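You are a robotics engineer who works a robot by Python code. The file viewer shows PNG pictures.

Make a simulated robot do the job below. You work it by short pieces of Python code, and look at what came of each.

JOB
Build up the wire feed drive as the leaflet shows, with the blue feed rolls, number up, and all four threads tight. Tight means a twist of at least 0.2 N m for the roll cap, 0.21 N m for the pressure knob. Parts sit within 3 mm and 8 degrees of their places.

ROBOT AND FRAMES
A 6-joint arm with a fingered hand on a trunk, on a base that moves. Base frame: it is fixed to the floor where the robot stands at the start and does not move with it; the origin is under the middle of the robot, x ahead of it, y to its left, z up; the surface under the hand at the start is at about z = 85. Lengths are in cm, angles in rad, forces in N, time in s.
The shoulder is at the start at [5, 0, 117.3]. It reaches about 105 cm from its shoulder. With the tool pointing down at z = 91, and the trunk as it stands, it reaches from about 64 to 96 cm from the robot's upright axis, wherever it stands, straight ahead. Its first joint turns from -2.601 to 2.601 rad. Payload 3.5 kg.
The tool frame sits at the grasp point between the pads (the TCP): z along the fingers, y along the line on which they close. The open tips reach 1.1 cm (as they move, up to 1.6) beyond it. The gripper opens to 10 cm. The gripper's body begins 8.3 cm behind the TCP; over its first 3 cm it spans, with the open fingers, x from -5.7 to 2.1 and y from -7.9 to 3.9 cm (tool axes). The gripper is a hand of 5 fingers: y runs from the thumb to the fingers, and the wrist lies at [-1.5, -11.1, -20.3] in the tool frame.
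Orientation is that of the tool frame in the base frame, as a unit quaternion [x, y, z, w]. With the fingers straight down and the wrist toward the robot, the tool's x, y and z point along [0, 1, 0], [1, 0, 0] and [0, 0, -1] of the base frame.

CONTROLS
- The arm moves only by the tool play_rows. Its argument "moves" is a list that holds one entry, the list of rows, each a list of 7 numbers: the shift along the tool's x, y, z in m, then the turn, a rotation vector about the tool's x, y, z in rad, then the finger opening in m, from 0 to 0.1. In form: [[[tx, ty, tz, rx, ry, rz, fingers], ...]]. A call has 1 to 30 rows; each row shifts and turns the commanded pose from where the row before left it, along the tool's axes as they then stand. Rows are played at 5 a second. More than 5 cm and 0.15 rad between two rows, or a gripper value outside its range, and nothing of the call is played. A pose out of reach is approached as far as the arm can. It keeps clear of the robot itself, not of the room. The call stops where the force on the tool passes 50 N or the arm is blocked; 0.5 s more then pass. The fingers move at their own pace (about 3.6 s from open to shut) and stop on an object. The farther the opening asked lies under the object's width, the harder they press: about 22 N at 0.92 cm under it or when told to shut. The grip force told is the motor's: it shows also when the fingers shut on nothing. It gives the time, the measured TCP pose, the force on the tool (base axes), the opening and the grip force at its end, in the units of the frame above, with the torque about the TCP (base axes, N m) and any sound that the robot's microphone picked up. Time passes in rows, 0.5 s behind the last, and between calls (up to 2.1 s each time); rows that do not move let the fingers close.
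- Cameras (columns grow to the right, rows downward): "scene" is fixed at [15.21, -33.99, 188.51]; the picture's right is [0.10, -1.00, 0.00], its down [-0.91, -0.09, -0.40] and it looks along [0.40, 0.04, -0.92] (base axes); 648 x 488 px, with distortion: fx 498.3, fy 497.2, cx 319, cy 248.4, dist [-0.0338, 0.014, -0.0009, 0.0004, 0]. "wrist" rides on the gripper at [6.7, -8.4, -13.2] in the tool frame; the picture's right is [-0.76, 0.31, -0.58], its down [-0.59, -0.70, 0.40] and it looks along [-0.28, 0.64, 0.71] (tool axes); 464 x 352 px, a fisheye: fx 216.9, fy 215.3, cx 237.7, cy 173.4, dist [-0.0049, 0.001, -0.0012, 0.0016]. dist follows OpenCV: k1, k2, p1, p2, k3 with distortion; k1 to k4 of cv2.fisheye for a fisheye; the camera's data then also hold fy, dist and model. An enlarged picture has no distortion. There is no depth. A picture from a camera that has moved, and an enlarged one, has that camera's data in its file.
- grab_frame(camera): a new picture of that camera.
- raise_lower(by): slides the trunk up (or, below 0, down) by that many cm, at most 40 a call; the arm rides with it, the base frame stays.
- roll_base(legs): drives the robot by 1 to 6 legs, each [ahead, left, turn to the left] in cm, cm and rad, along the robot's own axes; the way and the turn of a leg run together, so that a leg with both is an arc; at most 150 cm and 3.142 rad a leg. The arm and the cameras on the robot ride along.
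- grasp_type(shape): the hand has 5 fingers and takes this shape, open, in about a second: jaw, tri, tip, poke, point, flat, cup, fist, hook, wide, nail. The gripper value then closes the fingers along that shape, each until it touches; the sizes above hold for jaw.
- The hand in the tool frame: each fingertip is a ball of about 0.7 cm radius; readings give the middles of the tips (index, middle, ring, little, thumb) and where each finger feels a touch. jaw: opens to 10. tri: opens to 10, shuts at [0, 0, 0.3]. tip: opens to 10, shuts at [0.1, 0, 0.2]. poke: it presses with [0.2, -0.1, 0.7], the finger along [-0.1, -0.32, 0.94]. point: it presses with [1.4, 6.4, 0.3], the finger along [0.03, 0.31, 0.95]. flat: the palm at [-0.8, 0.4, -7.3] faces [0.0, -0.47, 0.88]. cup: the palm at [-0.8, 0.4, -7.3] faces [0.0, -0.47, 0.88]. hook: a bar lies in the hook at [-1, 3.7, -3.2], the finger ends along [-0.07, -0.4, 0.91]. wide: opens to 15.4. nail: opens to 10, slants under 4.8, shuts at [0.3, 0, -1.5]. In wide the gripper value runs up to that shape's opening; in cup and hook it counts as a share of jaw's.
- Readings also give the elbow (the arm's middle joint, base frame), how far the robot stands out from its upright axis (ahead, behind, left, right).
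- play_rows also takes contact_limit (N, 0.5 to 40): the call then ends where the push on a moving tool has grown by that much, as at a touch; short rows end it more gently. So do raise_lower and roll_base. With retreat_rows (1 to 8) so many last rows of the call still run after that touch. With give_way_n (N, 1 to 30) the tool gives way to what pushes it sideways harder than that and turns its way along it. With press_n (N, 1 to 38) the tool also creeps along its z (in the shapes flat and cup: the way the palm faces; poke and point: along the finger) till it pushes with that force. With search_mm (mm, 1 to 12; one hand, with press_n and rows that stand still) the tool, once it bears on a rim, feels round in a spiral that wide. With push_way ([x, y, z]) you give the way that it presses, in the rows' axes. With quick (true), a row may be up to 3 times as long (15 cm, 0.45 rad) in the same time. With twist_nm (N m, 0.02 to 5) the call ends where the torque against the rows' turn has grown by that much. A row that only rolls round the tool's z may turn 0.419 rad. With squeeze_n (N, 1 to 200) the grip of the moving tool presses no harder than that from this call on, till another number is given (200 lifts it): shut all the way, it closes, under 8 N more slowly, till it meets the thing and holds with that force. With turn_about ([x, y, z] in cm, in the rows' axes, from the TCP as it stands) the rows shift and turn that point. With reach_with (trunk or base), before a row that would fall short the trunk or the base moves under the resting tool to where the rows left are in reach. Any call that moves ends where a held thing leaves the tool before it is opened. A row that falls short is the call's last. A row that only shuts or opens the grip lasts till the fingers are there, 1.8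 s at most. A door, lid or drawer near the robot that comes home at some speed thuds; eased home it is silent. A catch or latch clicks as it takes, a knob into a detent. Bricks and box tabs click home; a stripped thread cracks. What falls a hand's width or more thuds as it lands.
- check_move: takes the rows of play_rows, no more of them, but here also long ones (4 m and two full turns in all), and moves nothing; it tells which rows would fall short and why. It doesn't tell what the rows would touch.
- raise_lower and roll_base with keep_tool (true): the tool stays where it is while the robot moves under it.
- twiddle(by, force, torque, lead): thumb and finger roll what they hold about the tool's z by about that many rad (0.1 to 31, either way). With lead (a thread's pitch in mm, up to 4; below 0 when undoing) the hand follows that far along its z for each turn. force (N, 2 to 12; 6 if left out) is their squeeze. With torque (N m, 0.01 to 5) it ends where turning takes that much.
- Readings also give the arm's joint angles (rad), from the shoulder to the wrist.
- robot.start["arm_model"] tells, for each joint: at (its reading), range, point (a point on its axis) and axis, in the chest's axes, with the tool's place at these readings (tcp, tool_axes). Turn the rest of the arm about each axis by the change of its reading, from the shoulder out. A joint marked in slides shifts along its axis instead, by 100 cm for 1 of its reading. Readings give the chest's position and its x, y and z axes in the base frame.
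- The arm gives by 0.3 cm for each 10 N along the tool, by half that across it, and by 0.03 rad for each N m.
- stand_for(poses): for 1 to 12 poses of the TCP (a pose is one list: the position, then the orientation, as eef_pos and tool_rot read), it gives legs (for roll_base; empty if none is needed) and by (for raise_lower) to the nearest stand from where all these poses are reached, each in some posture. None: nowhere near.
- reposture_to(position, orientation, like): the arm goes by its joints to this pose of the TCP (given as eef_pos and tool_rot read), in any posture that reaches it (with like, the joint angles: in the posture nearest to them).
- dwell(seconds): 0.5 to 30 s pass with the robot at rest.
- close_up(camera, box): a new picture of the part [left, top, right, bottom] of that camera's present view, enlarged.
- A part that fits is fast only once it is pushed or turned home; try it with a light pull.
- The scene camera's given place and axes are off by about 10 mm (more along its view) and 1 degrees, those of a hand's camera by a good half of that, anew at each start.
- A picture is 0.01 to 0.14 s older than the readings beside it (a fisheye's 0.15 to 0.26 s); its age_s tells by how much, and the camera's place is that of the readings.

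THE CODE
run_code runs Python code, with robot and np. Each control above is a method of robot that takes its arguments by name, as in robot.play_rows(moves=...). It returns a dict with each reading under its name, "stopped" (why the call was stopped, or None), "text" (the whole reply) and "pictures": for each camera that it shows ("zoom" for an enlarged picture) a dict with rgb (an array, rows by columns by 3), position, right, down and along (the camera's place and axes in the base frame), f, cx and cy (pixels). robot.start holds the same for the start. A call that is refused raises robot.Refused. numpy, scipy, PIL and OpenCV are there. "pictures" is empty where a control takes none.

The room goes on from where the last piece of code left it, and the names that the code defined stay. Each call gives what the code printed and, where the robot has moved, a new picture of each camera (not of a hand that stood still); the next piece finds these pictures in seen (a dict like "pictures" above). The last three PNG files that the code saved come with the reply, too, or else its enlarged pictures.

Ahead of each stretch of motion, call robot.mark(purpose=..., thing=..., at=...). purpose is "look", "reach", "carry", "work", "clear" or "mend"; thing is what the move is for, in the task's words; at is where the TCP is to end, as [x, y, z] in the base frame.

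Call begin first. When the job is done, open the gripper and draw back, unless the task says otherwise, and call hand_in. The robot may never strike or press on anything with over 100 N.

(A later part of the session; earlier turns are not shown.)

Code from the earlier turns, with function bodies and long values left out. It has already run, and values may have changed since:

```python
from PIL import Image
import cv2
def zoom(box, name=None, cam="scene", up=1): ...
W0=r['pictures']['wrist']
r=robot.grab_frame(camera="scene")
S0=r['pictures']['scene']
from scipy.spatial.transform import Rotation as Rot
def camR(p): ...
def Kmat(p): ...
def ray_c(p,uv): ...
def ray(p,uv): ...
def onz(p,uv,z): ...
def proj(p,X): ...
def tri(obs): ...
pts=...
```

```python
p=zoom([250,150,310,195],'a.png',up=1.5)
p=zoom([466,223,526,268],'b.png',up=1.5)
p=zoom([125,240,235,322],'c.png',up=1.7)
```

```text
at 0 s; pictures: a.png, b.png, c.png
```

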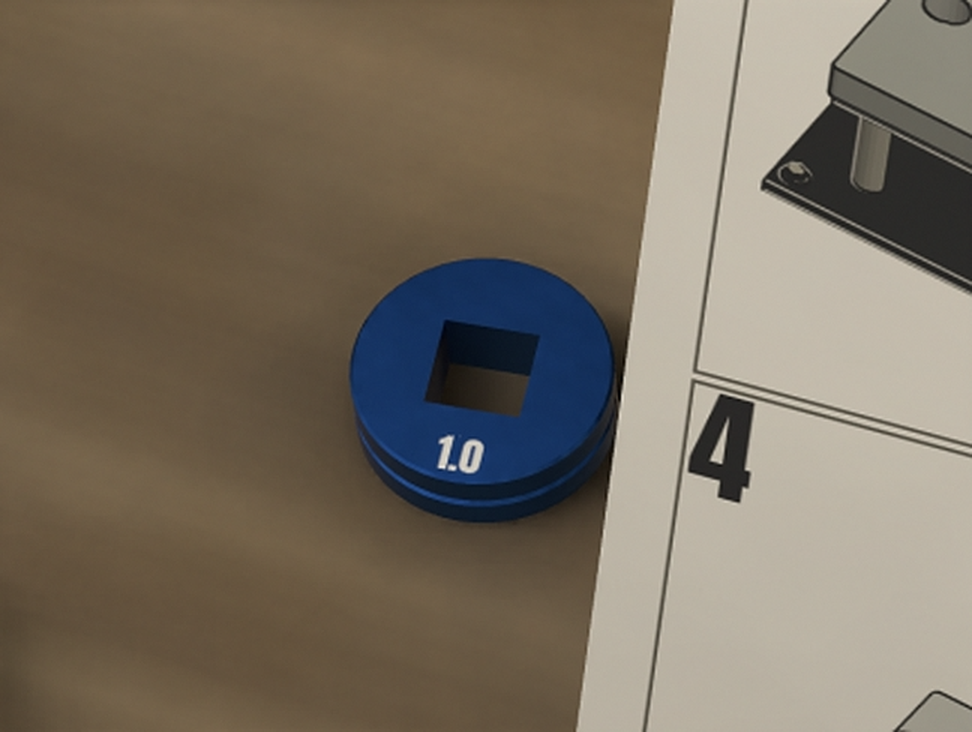

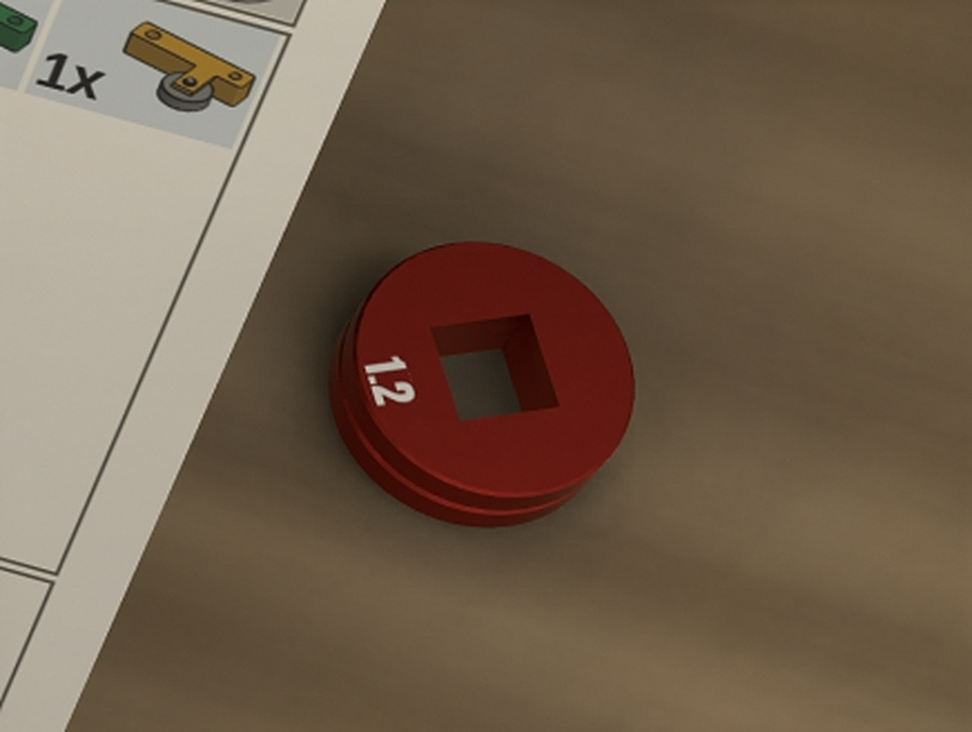

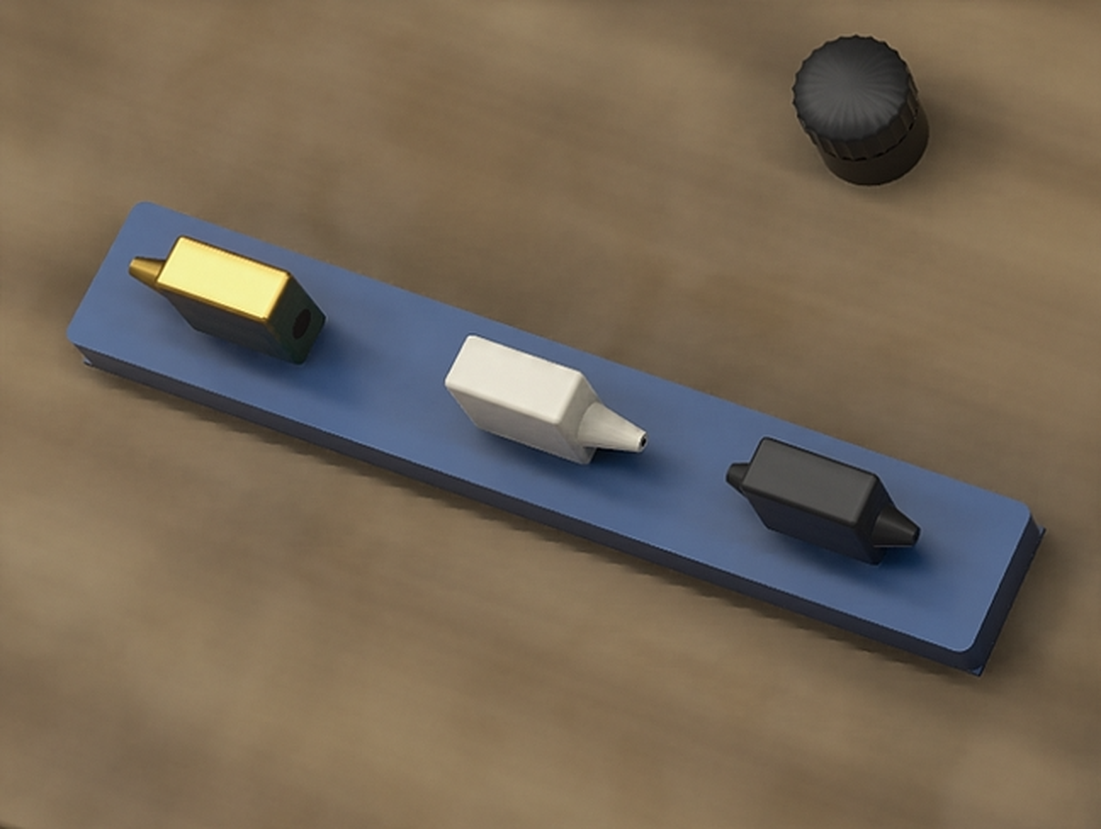

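```python
print({k:v for k,v in robot.start.items() if k not in('pictures','text','arm_model')})
ST=robot.start
PICS={}
def snap(key,cam,box,name=None,up=1):
    p=zoom(box,name,cam,up)
    p['cam']=cam; p['eef']=np.array(ST['eef_pos'],float); p['q']=np.array(ST['tool_rot'],float); p['t']=ST['time_s']
    PICS[key]=p
    return p
p=snap('w0_plate','wrist',[85,0,225,130],'a.png',2.2)
print({k:(v if k!='rgb' else v.shape) for k,v in p.items()})
p=snap('s_plL','scene',[232,255,340,336],'b.png',1.7)
print({k:(v if k!='rgb' else v.shape) for k,v in p.items()})
p=snap('s_plR','scene',[290,278,398,359],'c.png',1.7)
```

```text
{'stopped': None, 'time_s': 0.0, 'eef_pos': [22.48, -54.6, 98.05], 'tool_rot': [0.707, 0.707, 0.0, -0.001], 'wrist_force': [0.1, -1.1, -0.1], 'wrist_torque': [0.0, -0.07, 0.01], 'grip_width': 9.98, 'grip_force': 0.0, 'shape': 'jaw', 'fingertips': [[0.63, 5.46, 0.05], [-1.06, 5.73, 0.47], [-2.76, 5.73, 0.03], [-4.33, 5.36, -2.09], [0.0, -5.83, 0.26]], 'joint angles': [1.457, 1.592, 0.0, 0.084, 0.642, -1.518, -1.468], 'elbow': [10.11, -45.81, 118.1], 'trunk travel left (down, up)': [-66.8, 4.2], 'robot x, y, heading': [0.01, -0.41, 0.002], 'stands out': [31.0, 31.0, 31.0, 60.9], 'chest position': [0.07, -0.11, 117.15], 'chest axes': [[1.0, 0.0, 0.0004], [0.0, 1.0, 0.0007], [-0.0004, -0.0007, 1.0]]}
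{'position': array([ 14.03, -47.92, 111.4 ]), 'right': array([ 0.306, -0.757,  0.578]), 'down': array([-0.703, -0.589, -0.399]), 'along': array([ 0.642, -0.284, -0.712]), 'f': 392.8, 'cx': 481.6, 'cy': 544.2, 'age_s': 0.186, 'rgb': (464, 464, 3), 'cam': 'wrist', 'eef': array([ 22.48, -54.6 ,  98.05]), 'q': array([ 0.707,  0.707,  0.   , -0.001]), 't': 0.0}
{'position': array([ 15.21, -33.99, 188.51]), 'right': array([ 0.096, -0.995,  0.   ]), 'down': array([-0.911, -0.088, -0.403]), 'along': array([ 0.401,  0.039, -0.915]), 'f': 2981.0, 'cx': 521.9, 'cy': -39.3, 'age_s': 0.016, 'rgb': (488, 648, 3), 'cam': 'scene', 'eef': array([ 22.48, -54.6 ,  98.05]), 'q': array([ 0.707,  0.707,  0.   , -0.001]), 't': 0.0}
at 0 s; pictures: a.png, b.png, c.png
```

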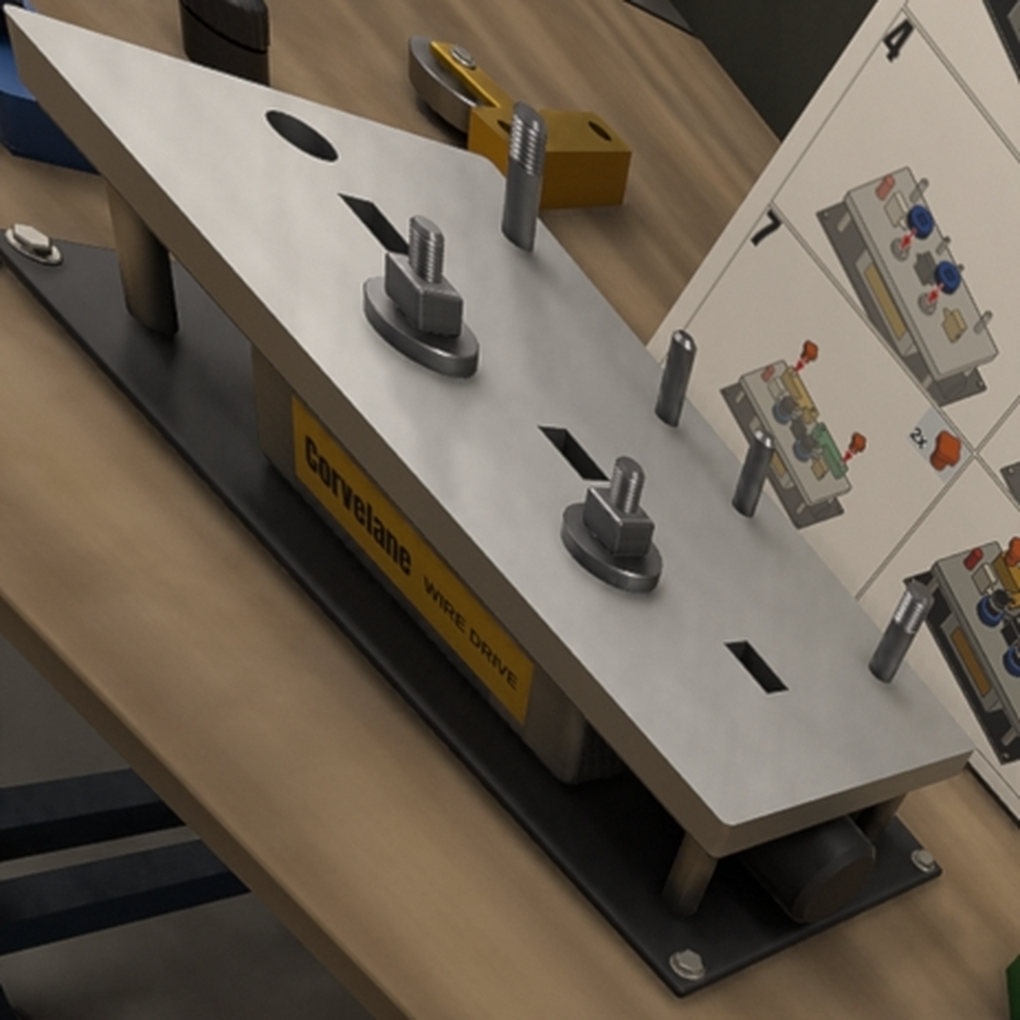

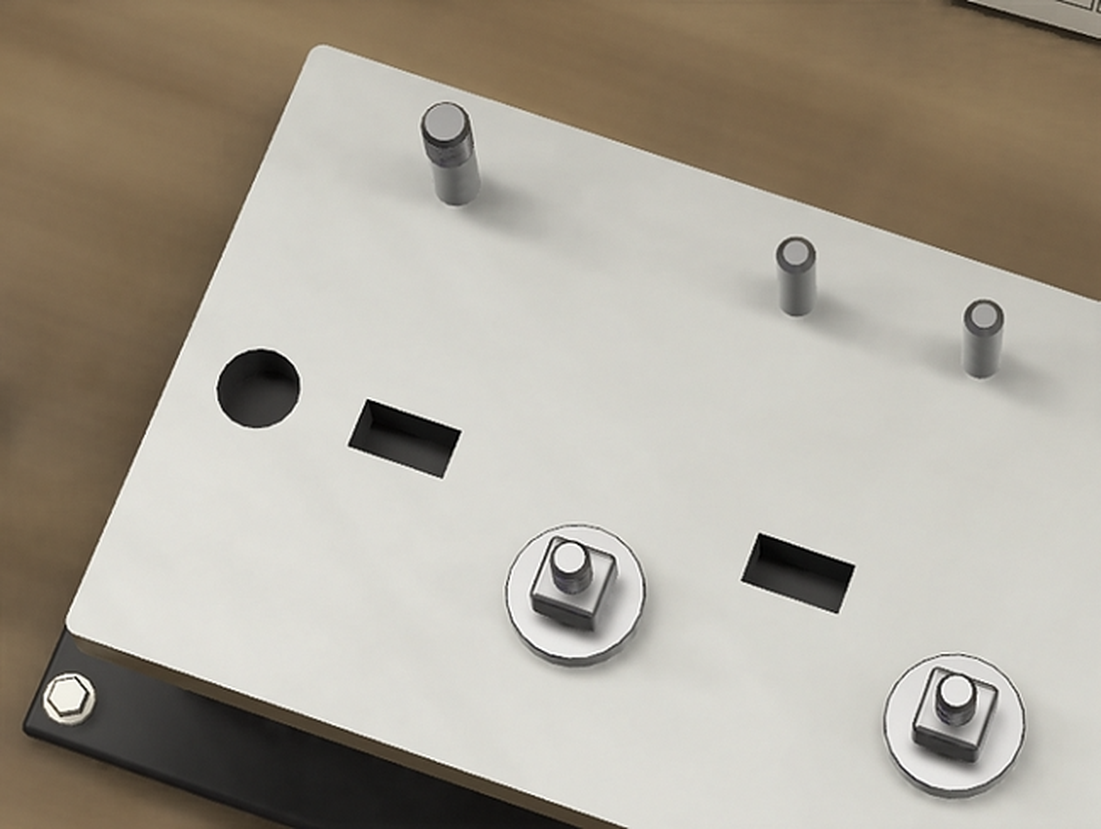

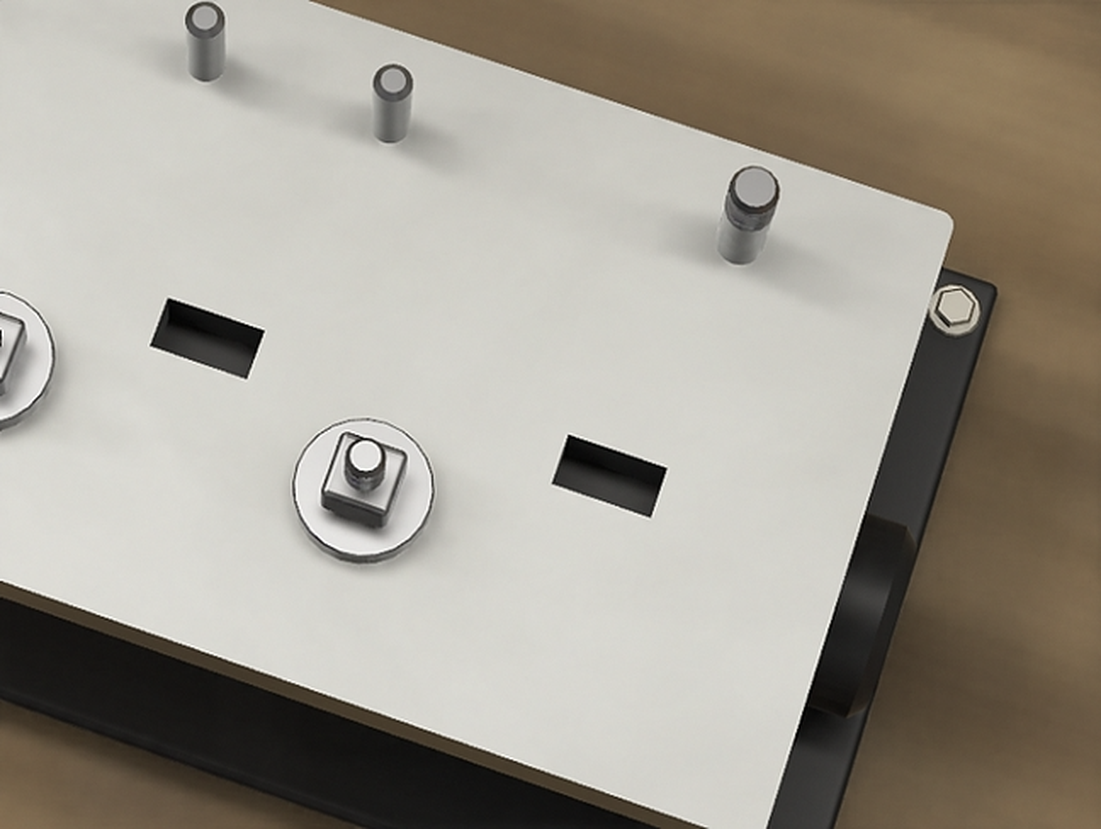

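```python
def sbox(c,w=108): 
    return [c[0]-w/2,c[1]-w*0.375,c[0]+w/2,c[1]+w*0.375]
snap('s_rack','scene',sbox((180,281)))
snap('s_yel','scene',sbox((232,203),80),'a.png',1.7)
snap('s_blue','scene',sbox((280,174),60))
snap('s_cap1','scene',sbox((211,251),60))
snap('s_green','scene',sbox((432,333),80),'b.png',1.7)
snap('s_pin','scene',sbox((475,375),80))
snap('s_knob1','scene',sbox((411,382),60))
snap('s_knob2','scene',sbox((502,303),60))
snap('s_plF','scene',sbox((345,345)))
snap('s_hand0','scene',sbox((450,400),108),'c.png',1.7)
pass
```

```text
at 0 s; pictures: a.png, b.png, c.png
```

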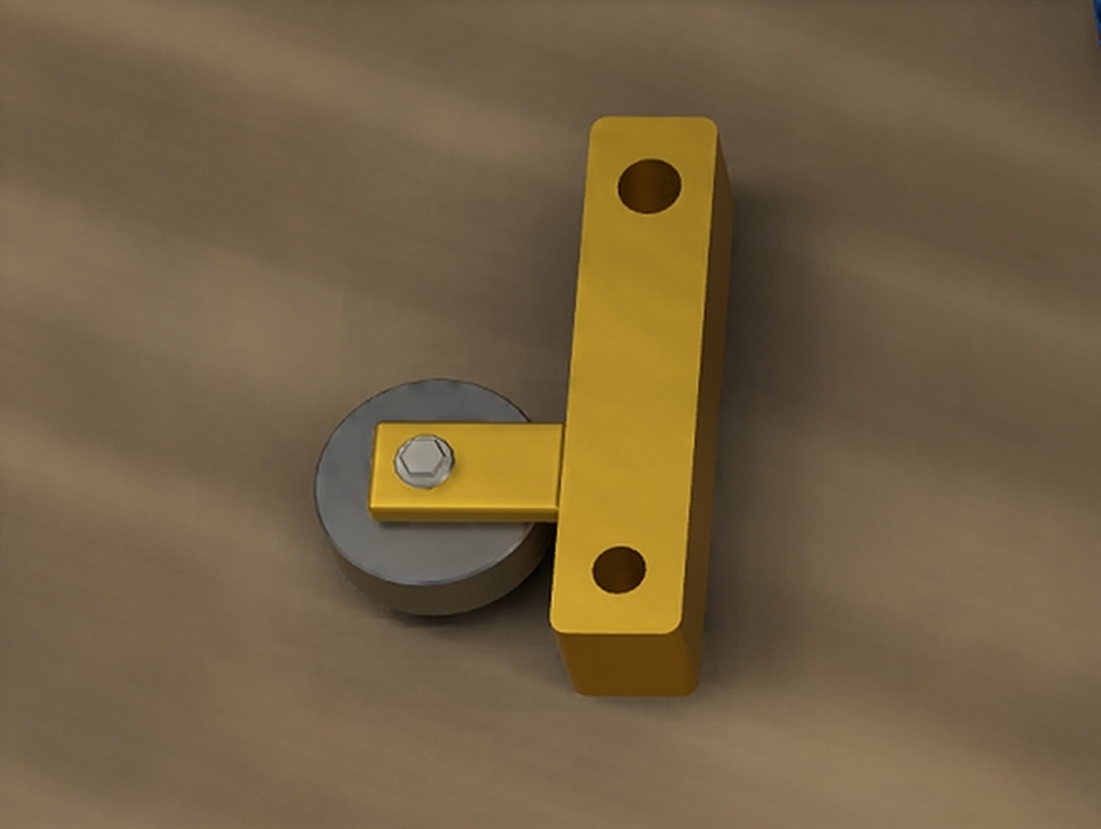

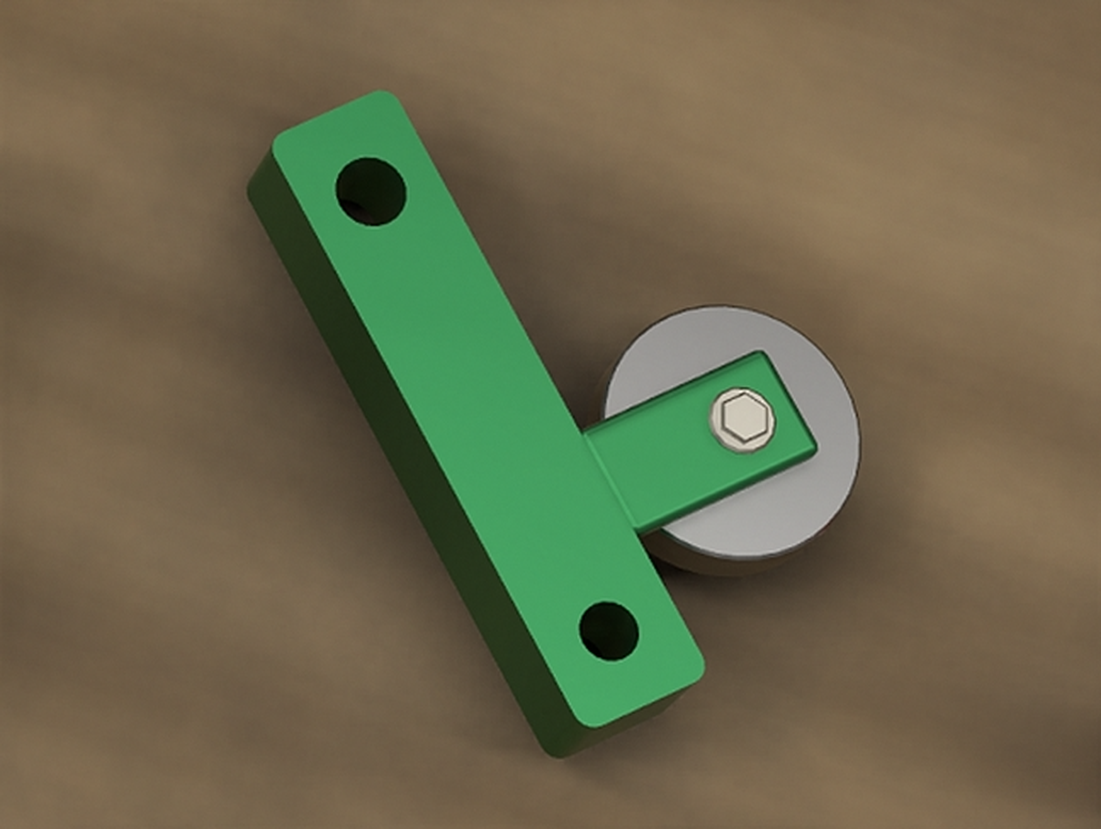

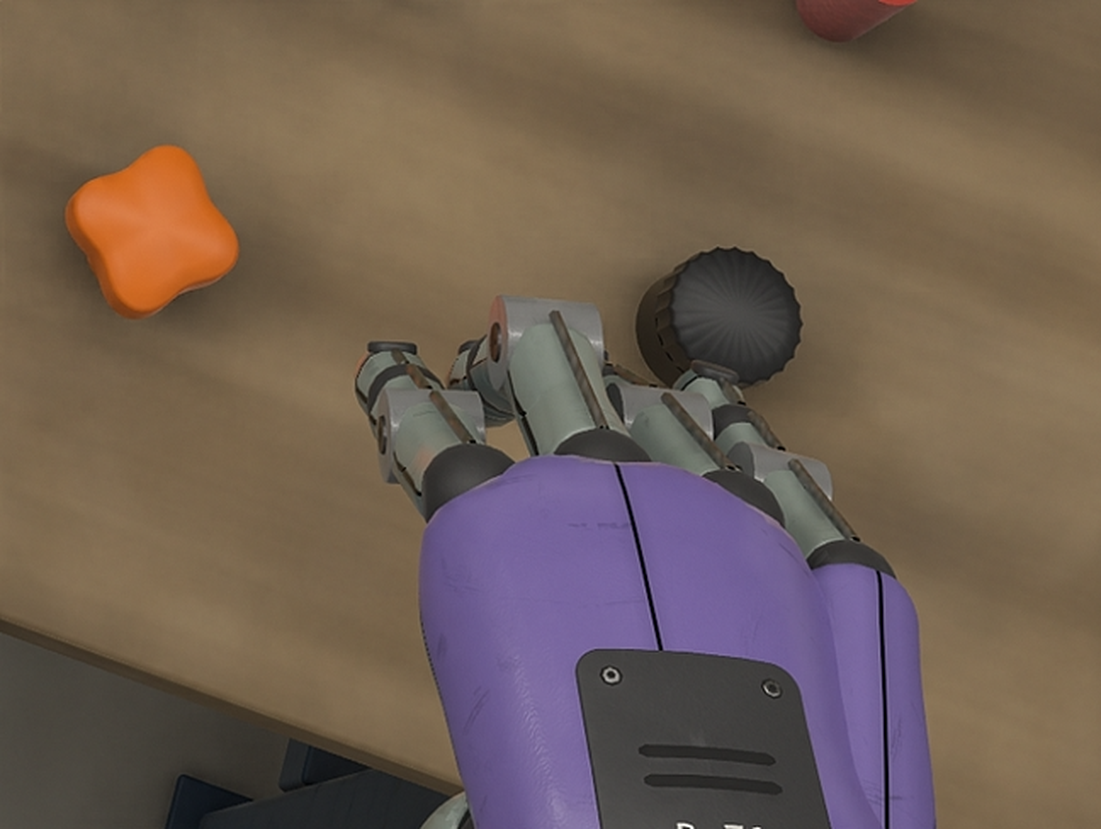

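```python
def wbox(c,w=80): return [c[0]-w/2,c[1]-w/2,c[0]+w/2,c[1]+w/2]
snap('w0_plR','wrist',wbox((172,55),80),'a.png',2.2)
snap('w0_green','wrist',wbox((232,148),90),'b.png',2.2)
snap('w0_cap','wrist',wbox((258,195),80),'c.png',2.2)
snap('w0_thumb','wrist',wbox((220,275),70))
snap('w0_base','wrist',wbox((178,105),80))
pass
```

```text
at 0 s; pictures: a.png, b.png, c.png
```

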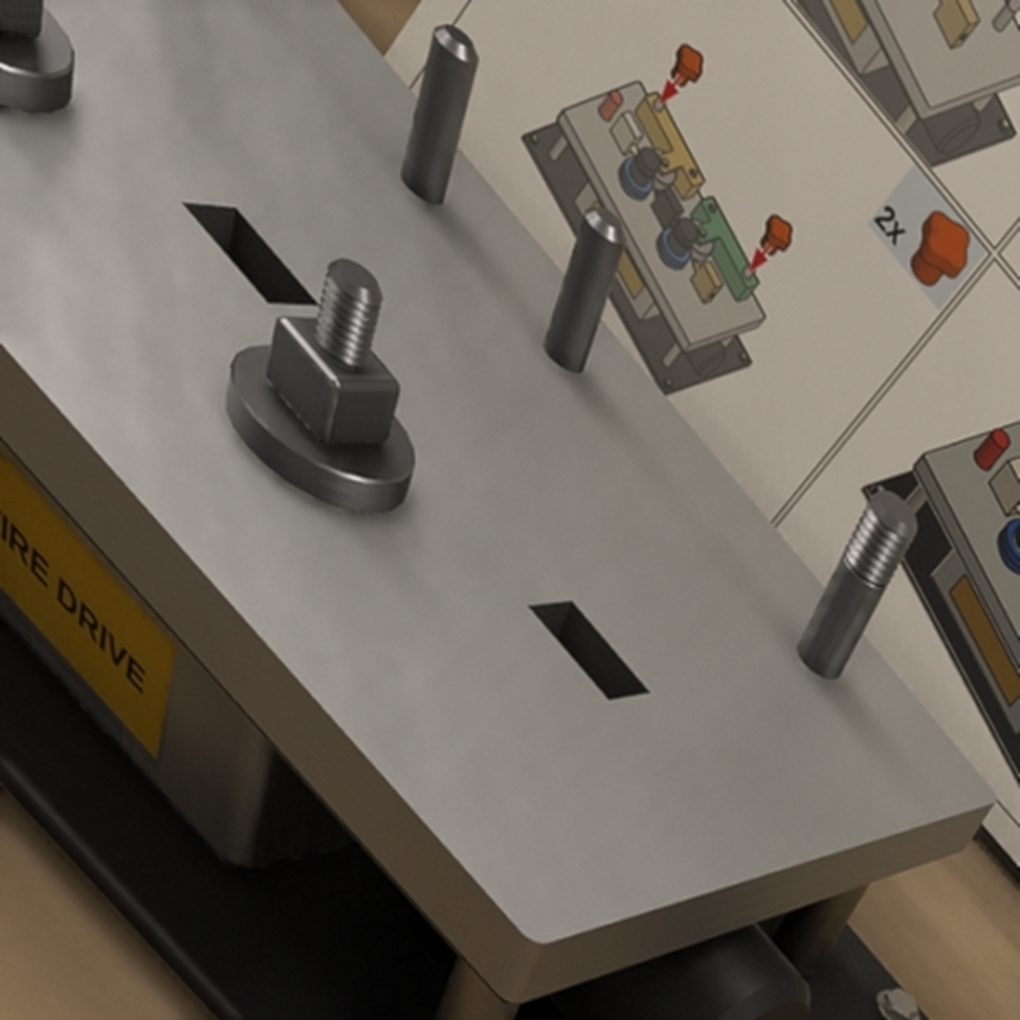

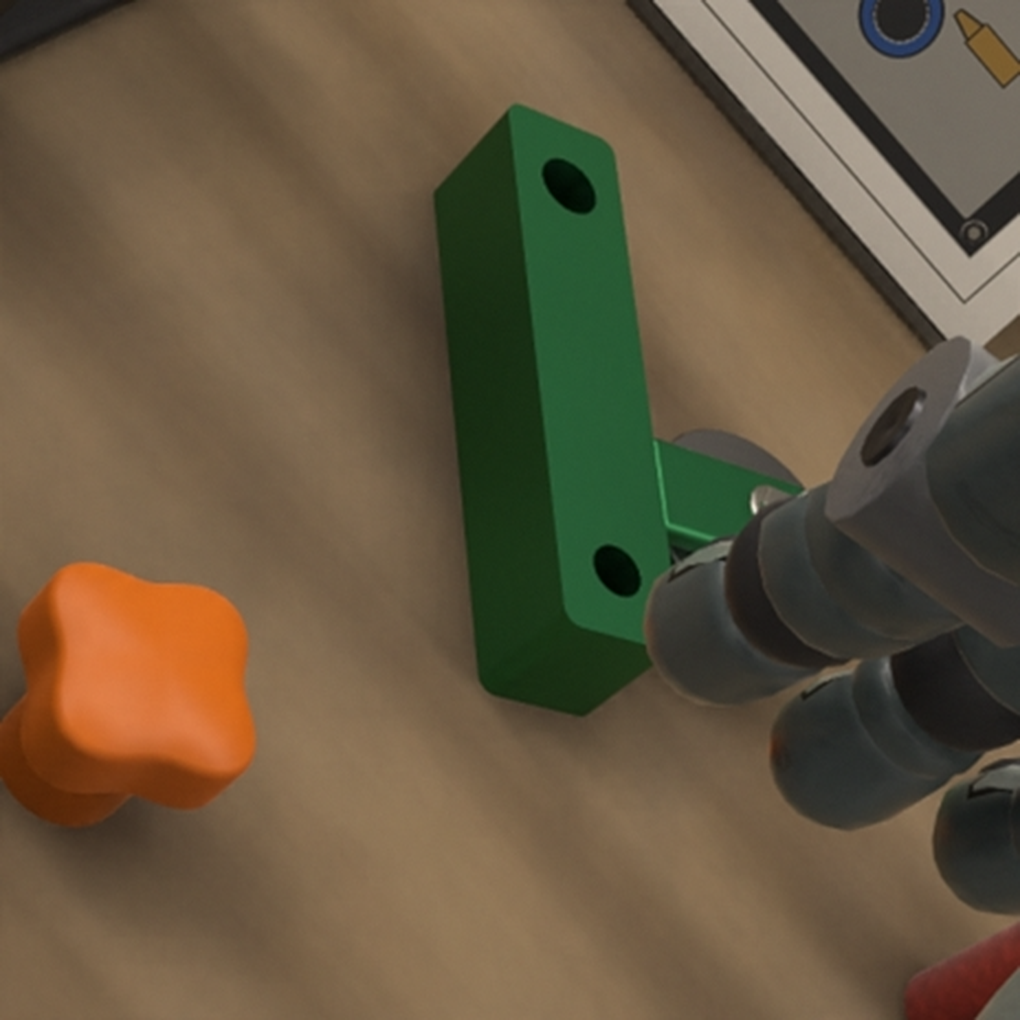

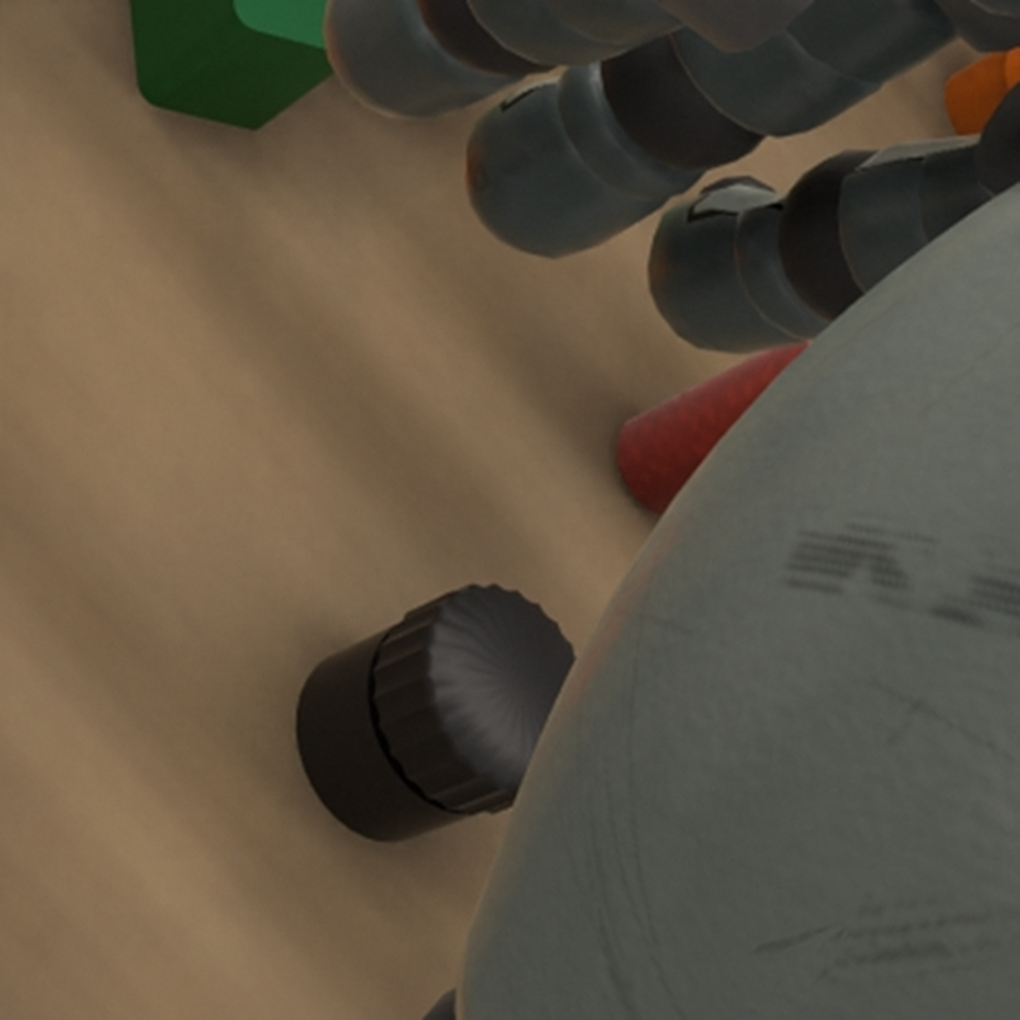

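```python
from scipy.optimize import least_squares
OBS=[]  # (pic key, point name, uv)
def add(key,up,**pts):
    global OBS
    for n,uv in pts.items():
        OBS=[o for o in OBS if not(o[0]==key and o[1]==n)]
        OBS.append((key,n,(np.array(uv,float)+0.5)/up-0.5))
add('s_plL',1.7,s1BL=(367,399),s1BR=(461,430),s1FR=(443,478),s1FL=(348,446),s2BL=(759,532),s2BR=(856,565),s2FR=(839,613),s2FL=(741,580),
    hole=(258.5,388),studL=(445,121),pinL=(795.5,252),pinR=(984.5,315),shL=(570,557),shR=(957,689),boltFL=(68,695))
add('s_plR',1.7,s3BL=(568,434.5),s3BR=(667.5,467),s3FR=(651.5,517),s3FL=(552,483.5),studR=(755,186.5),boltBR=(955,306))
add('w0_plate',2.2,hole=(301,136),s1FL=(339,194),s1BL=(373,202),studL=(528,112),shL=(428,223),boltFL=(33,236),boltBR=(925,857))
add('w0_plR',2.2,s2FL=(183,203),s2BL=(236,207),s2FR=(268,302),s3FL=(528,606),s3BL=(572,601),s3BR=(650,692),s3FR=(610,699),pinL=(454,37),pinR=(603,220),shR=(355,276),studR=(893,509))
add('s_green',1.7,gBig=(370.5,191),gSm=(609,631))
add('w0_green',2.2,gBig=(569,186),gSm=(617,570.5))
def Rq(q): return Rot.from_quat(q).as_matrix()
Rt0=Rq(ST['tool_rot'])
CAM_T=Rt0.T@(W0['position']-np.array(ST['eef_pos'])); CAM_R=Rt0.T@camR(W0)
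print(CAM_T,CAM_R.T)
CAL=dict(s=np.zeros(6),w=np.zeros(6),v={})
def fix(p,cal=None,useview=True):
    cal=cal or CAL
    q=dict(p); R=camR(p); o=np.array(p['position'],float)
    if p['cam']=='scene':
        c=cal['s']; o=o+R@c[:3]; R=R@Rot.from_rotvec(c[3:]).as_matrix()
    else:
        c=cal['w']; o=o+R@c[:3]; R=R@Rot.from_rotvec(c[3:]).as_matrix()
        v=cal['v'].get(p['t']) if useview else None
        if v is not None:
            D=Rot.from_rotvec(v[3:]).as_matrix(); o=p['eef']+D@(o-p['eef'])+v[:3]; R=D@R
    q['position']=o; q['right'],q['down'],q['along']=R.T
    return q
TOBS=[] # (pic key, tool-frame point, uv, sigma cm)
PTS={}
LEVEL=[['s1BL','s1BR','s1FR','s1FL','s2BL','s2BR','s2FR','s2FL','s3BL','s3BR','s3FR','s3FL','hole'],['studL','studR'],['pinL','pinR'],['shL','shR'],['boltFL','boltBR'],['gBig','gSm']]
ZFIX={}
def BA(verbose=True,sv=0.04,sr=0.002):
    names=sorted({o[1] for o in OBS}); idx={n:i for i,n in enumerate(names)}
    views=sorted({PICS[o[0]]['t'] for o in OBS if PICS[o[0]]['cam']=='wrist'})
    keys=sorted({o[0] for o in OBS}|{o[0] for o in TOBS})
    X0=[]
    for n in names:
        if n in PTS: X0.append(PTS[n]); continue
        ob=[(fix(PICS[o[0]]),o[2]) for o in OBS if o[1]==n]
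        if len({tuple(np.round(a['position'],1)) for a,_ in ob})>1: X0.append(tri(ob)[0])
        else: X0.append(onz(ob[0][0],ob[0][1],90))
    x0=np.r_[CAL['s'],CAL['w'],np.concatenate([CAL['v'].get(t,np.zeros(6)) for t in views]),np.ravel(X0)]
    nv=len(views)
    G={k:([idx[o[1]] for o in OBS if o[0]==k],ray_c(PICS[k],[o[2] for o in OBS if o[0]==k]) if any(o[0]==k for o in OBS) else None) for k in keys}
    lite={k:{a:b for a,b in PICS[k].items() if a!='rgb'} for k in keys}
    def unpack(x): return dict(s=x[:6],w=x[6:12],v={t:x[12+6*i:18+6*i] for i,t in enumerate(views)}),x[12+6*nv:].reshape(-1,3)
    def res(x,rep=False):
        cal,X=unpack(x); out=[]
        for k in keys:
            ii,d=G[k]
            if d is None: continue
            q=fix(lite[k],cal); c=(X[ii]-q['position'])@np.array([q['right'],q['down'],q['along']]).T
            n=np.linalg.norm(c,axis=1)[:,None]
            e=(c/n-d)*n
            sg=np.hypot(0.012,n*(0.0002 if lite[k]['cam']=='scene' else 0.0007))
            out.append((e/sg).ravel())
            if rep:
                ee=np.linalg.norm(e,axis=1)
                bad=[(names[i],round(v,3)) for i,v in zip(ii,ee) if v>0.06]
                if bad: print(k,'rms',np.sqrt(np.mean(ee**2)).round(3),bad)
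        for k,P,uv,sg in TOBS:
            p=lite[k]; q=fix(p,cal,useview=False); Xw=p['eef']+Rq(p['q'])@P
            c=(Xw-q['position'])@np.array([q['right'],q['down'],q['along']]).T; n=np.linalg.norm(c)
            e=(c/n-ray_c(p,uv)[0])*n
            out.append(e/sg)
            if rep: print('tool',k,P,e)
        out.append(cal['s']/[.7,.7,1.2,.012,.012,.012]); out.append(cal['w']/[.4,.4,.6,.007,.007,.007])
        for t in views: out.append(cal['v'][t]/[sv,sv,sv,sr,sr,sr])
        for L in LEVEL:
            z=np.array([X[idx[n],2] for n in L if n in idx])
            if len(z)>1: out.append((z-z.mean())/0.005)
        for n,(z,s) in ZFIX.items(): out.append([(X[idx[n],2]-z)/s])
        out.append((X[:,2]-90)/100)
        return np.concatenate(out)
    s=least_squares(res,x0,loss='soft_l1',f_scale=2.0,x_scale='jac')
    cal,X=unpack(s.x); CAL.update(cal)
    for n in names: PTS[n]=X[idx[n]]
    if verbose:
        res(s.x,True)
        C=np.linalg.inv(s.jac.T@s.jac); sd=np.sqrt(np.diag(C))
        print('cost',s.cost); print('scene',cal['s'],sd[:6]); print('wrist',cal['w'],sd[6:12])
        for t in views[-4:]: print('view',t,cal['v'][t])
BA()
for n in PTS: print(n,PTS[n])
def over(key,pts,name,up=2.2,lines=(),circ=None,p=None):
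    p=p or PICS[key]; q=fix(p)
    im=cv2.resize(p['rgb'],None,fx=up,fy=up,interpolation=cv2.INTER_CUBIC)
    f=lambda X:(np.reshape(proj(q,X),(-1,2))+0.5)*up-0.5
    for X in pts:
        u=f(X)[0]; cv2.circle(im,tuple((u*8).astype(int)),24,(255,0,0),-1,cv2.LINE_AA,3)
    for L in lines:
        cv2.polylines(im,[(f(L)*8).astype(np.int32)],False,(0,255,255),1,cv2.LINE_AA,3)
    Image.fromarray(im).save(name)
def ball(q,C,r):
    d=C-q['position']; d/=np.linalg.norm(d); a=np.cross(d,[0,0,1.]); a/=np.linalg.norm(a); b=np.cross(d,a)
    t=np.linspace(0,2*np.pi,40); return C+r*(np.outer(np.cos(t),a)+np.outer(np.sin(t),b))
tips=[np.array(ST['eef_pos'])+Rt0@np.array(t) for t in ST['fingertips']]
for k,n in (('w0_green','a.png'),('w0_cap','b.png'),('w0_thumb','c.png')):
    over(k,tips,n,lines=[ball(fix(PICS[k]),t,0.7) for t in tips])
```

```text
[  6.699  -8.469 -13.329] [[-0.756  0.306 -0.579]
 [-0.59  -0.702  0.399]
 [-0.285  0.643  0.711]]
cost 10.596321771512212
scene [-0.972  0.008  0.574 -0.002  0.019 -0.001] [0.565 0.605 1.122 0.007 0.005 0.006]
wrist [ 0.242  0.131  0.08   0.003  0.002 -0.002] [0.401 0.394 0.568 0.005 0.004 0.005]
view 0.0 [ 0.    -0.003  0.001 -0.    -0.     0.   ]
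boltBR [ 47.166 -45.667  87.089]
boltFL [ 41.082 -15.786  87.09 ]
gBig [ 45.484 -52.865  88.512]
gSm [ 39.118 -56.429  88.512]
hole [ 46.171 -19.499  92.557]
pinL [ 49.106 -29.851  95.09 ]
pinR [ 48.159 -33.617  95.09 ]
s1BL [ 46.163 -21.666  92.557]
s1BR [ 45.696 -23.58   92.557]
s1FL [ 45.171 -21.429  92.557]
s1FR [ 44.685 -23.35   92.557]
s2BL [ 44.181 -29.629  92.557]
s2BR [ 43.691 -31.573  92.557]
s2FL [ 43.185 -29.383  92.557]
s2FR [ 42.699 -31.328  92.557]
s3BL [ 42.164 -37.622  92.557]
s3BR [ 41.696 -39.568  92.557]
s3FL [ 41.165 -37.374  92.557]
s3FR [ 40.694 -39.324  92.557]
shL [ 42.518 -26.211  95.34 ]
shR [ 40.635 -33.718  95.338]
studL [ 50.856 -22.811  95.892]
studR [ 46.398 -40.673  95.892]
at 0 s; pictures: a.png, b.png, c.png
```

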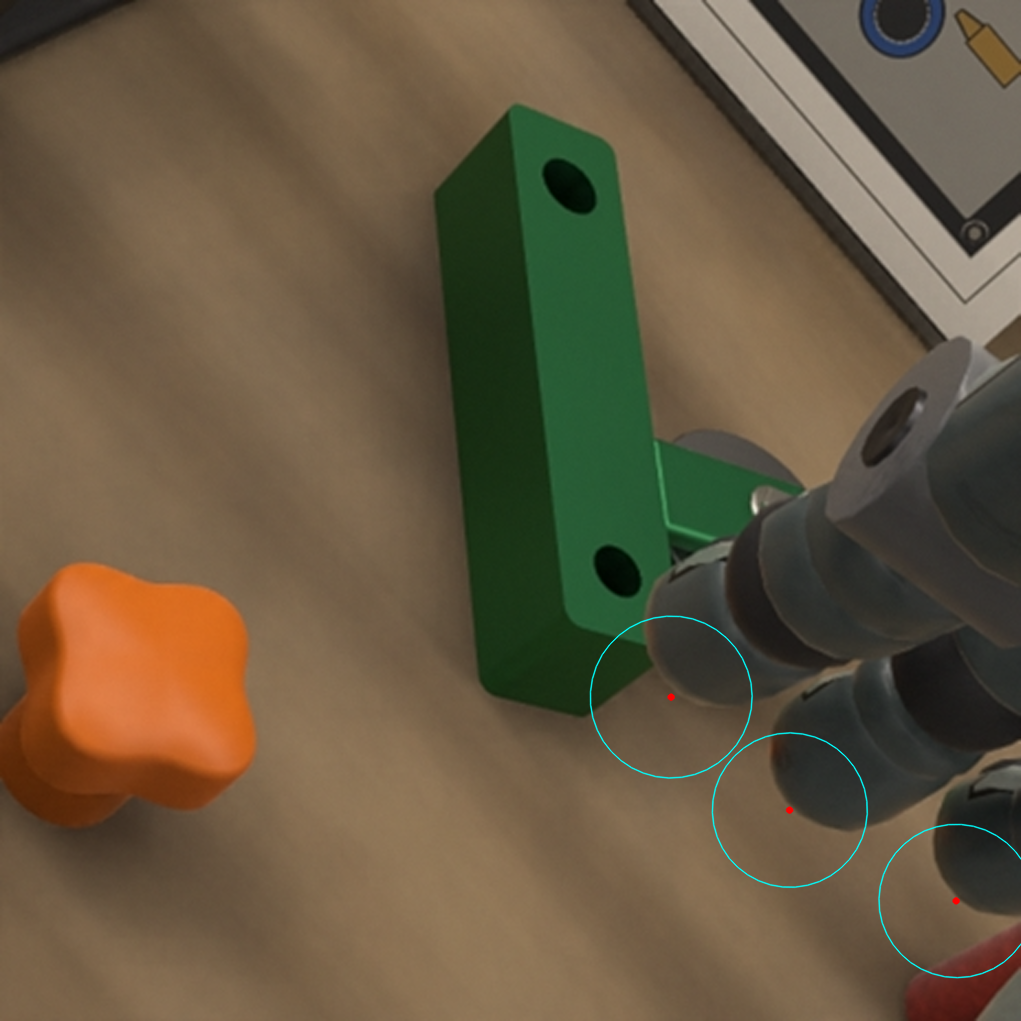

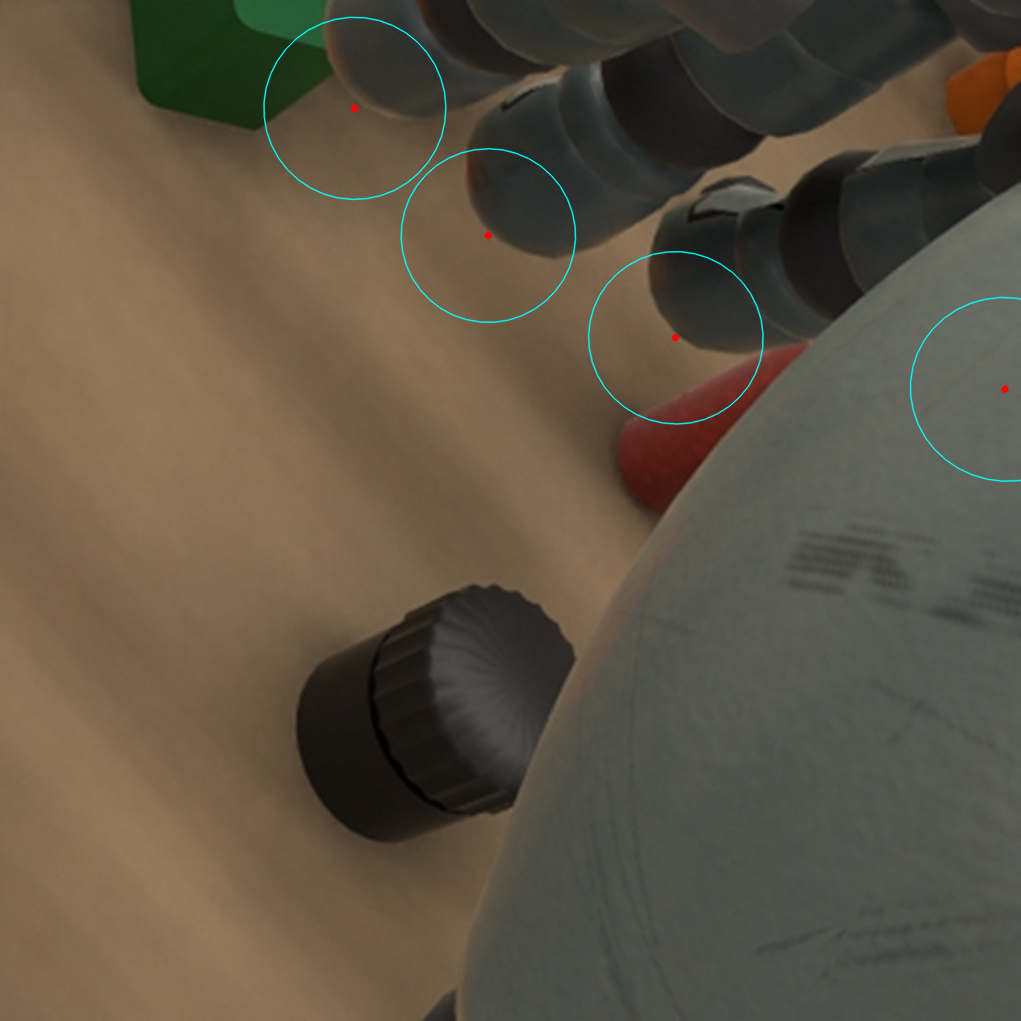

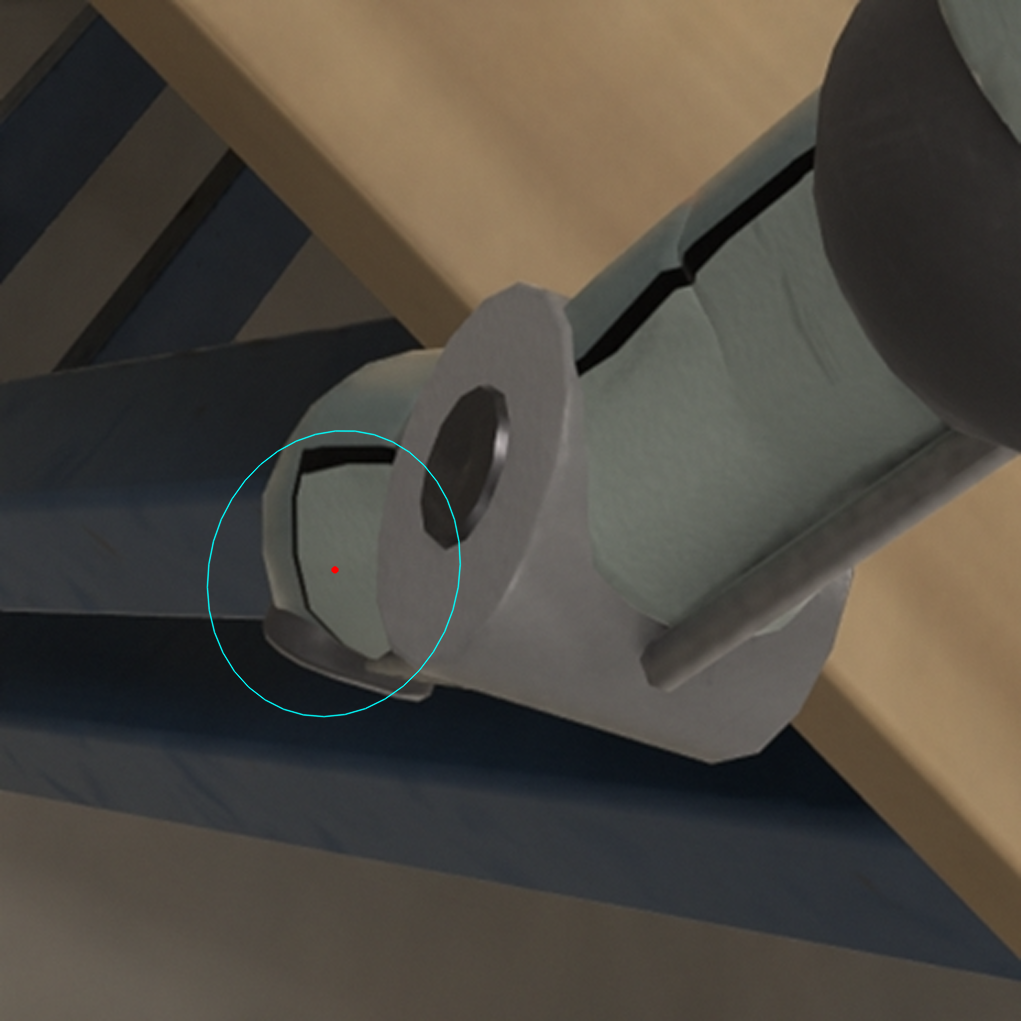

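```python
def tadd(key,up,P,uv,sg): TOBS.append((key,np.array(P,float),(np.array(uv,float)+0.5)/up-0.5,sg))
ft=ST['fingertips']
tadd('w0_green',2.2,ft[0],(724,630),0.12); tadd('w0_cap',2.2,ft[1],(552,172),0.12); tadd('w0_cap',2.2,ft[2],(734,266),0.12); tadd('w0_thumb',2.2,ft[4],(395,505),0.15)
BA()
for n in ['s2FL','hole','boltFL','gBig']: print(n,PTS[n])
TH=np.arctan2(*(PTS['s1FL']+PTS['s1BL']-PTS['s3FR']-PTS['s3BR'])[[1,0]])-np.pi/2
print(np.degrees(TH))
def Rz(a): return Rot.from_rotvec([0,0,a]).as_matrix()
RD=np.array([[0,1,0],[1,0,0],[0,0,-1.]])
def Ry(a): return Rz(a)@RD      # tool down, tool y at angle a in the base frame
def yaw(R): return np.arctan2(R[1,1],R[0,1])
LOG=[]
def show(r,full=False):
    global ST
    if 'eef_pos' in r: ST=r; LOG.append({k:v for k,v in r.items() if k!='pictures'})
    skip=('elbow','trunk travel','stands out','chest axes','shape') if not full else ()
    print('\n'.join(l for l in r['text'].split('\n') if not l.startswith(skip) or not skip))
    return r
robot.mark(purpose="reach",thing="white inlet guide",at=[49.5,0,89])
r=show(robot.roll_base(legs=[[-19.5,-1.5,0]],keep_tool=True),True)
```

```text
tool w0_green [0.63 5.46 0.05] [-0.013  0.021  0.002]
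tool w0_cap [-1.06  5.73  0.47] [-0.053 -0.033  0.005]
tool w0_cap [-2.76  5.73  0.03] [ 0.007  0.048 -0.002]
tool w0_thumb [ 0.   -5.83  0.26] [ 0.035 -0.003  0.007]
cost 12.208586269740215
scene [-1.02   0.063  0.507 -0.004  0.019 -0.   ] [0.496 0.594 1.103 0.006 0.005 0.006]
wrist [-0.158  0.641  0.382  0.001  0.001 -0.002] [0.098 0.113 0.26  0.004 0.004 0.004]
view 0.0 [ 0.    -0.003  0.001 -0.    -0.     0.   ]
s2FL [ 43.122 -29.297  91.699]
hole [ 46.134 -19.328  91.699]
boltFL [ 40.993 -15.578  86.186]
gBig [ 45.425 -52.981  87.619]
-14.028161621962314
time_s: 4.6
eef_pos: [22.52, -54.35, 97.97]
tool_rot: [0.706, 0.708, 0.001, -0.001]
wrist_force: [-0.8, -0.6, -0.3]
wrist_torque: [-0.01, -0.01, -0.01]
grip_width: 9.98
grip_force: 0.1
shape: jaw
fingertips: [[0.63, 5.46, 0.05], [-1.06, 5.73, 0.47], [-2.76, 5.73, 0.03], [-4.33, 5.36, -2.09], [0.0, -5.83, 0.26]]
joint angles: [1.127, 1.59, 0.0, 0.124, 0.595, -1.326, -1.196]
elbow: [7.33, -46.91, 118.46]
trunk travel left (down, up): [-66.8, 4.2]
robot x, y, heading: [-19.59, -1.69, 0.005]
stands out: [49.1, 31.5, 31.0, 59.4]
chest position: [-19.72, -1.62, 117.38]
chest axes: [[1.0, 0.0028, -0.0001], [-0.0028, 1.0, 0.0006], [0.0001, -0.0006, 1.0]]
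at 5 s; pictures: scene, wrist
```

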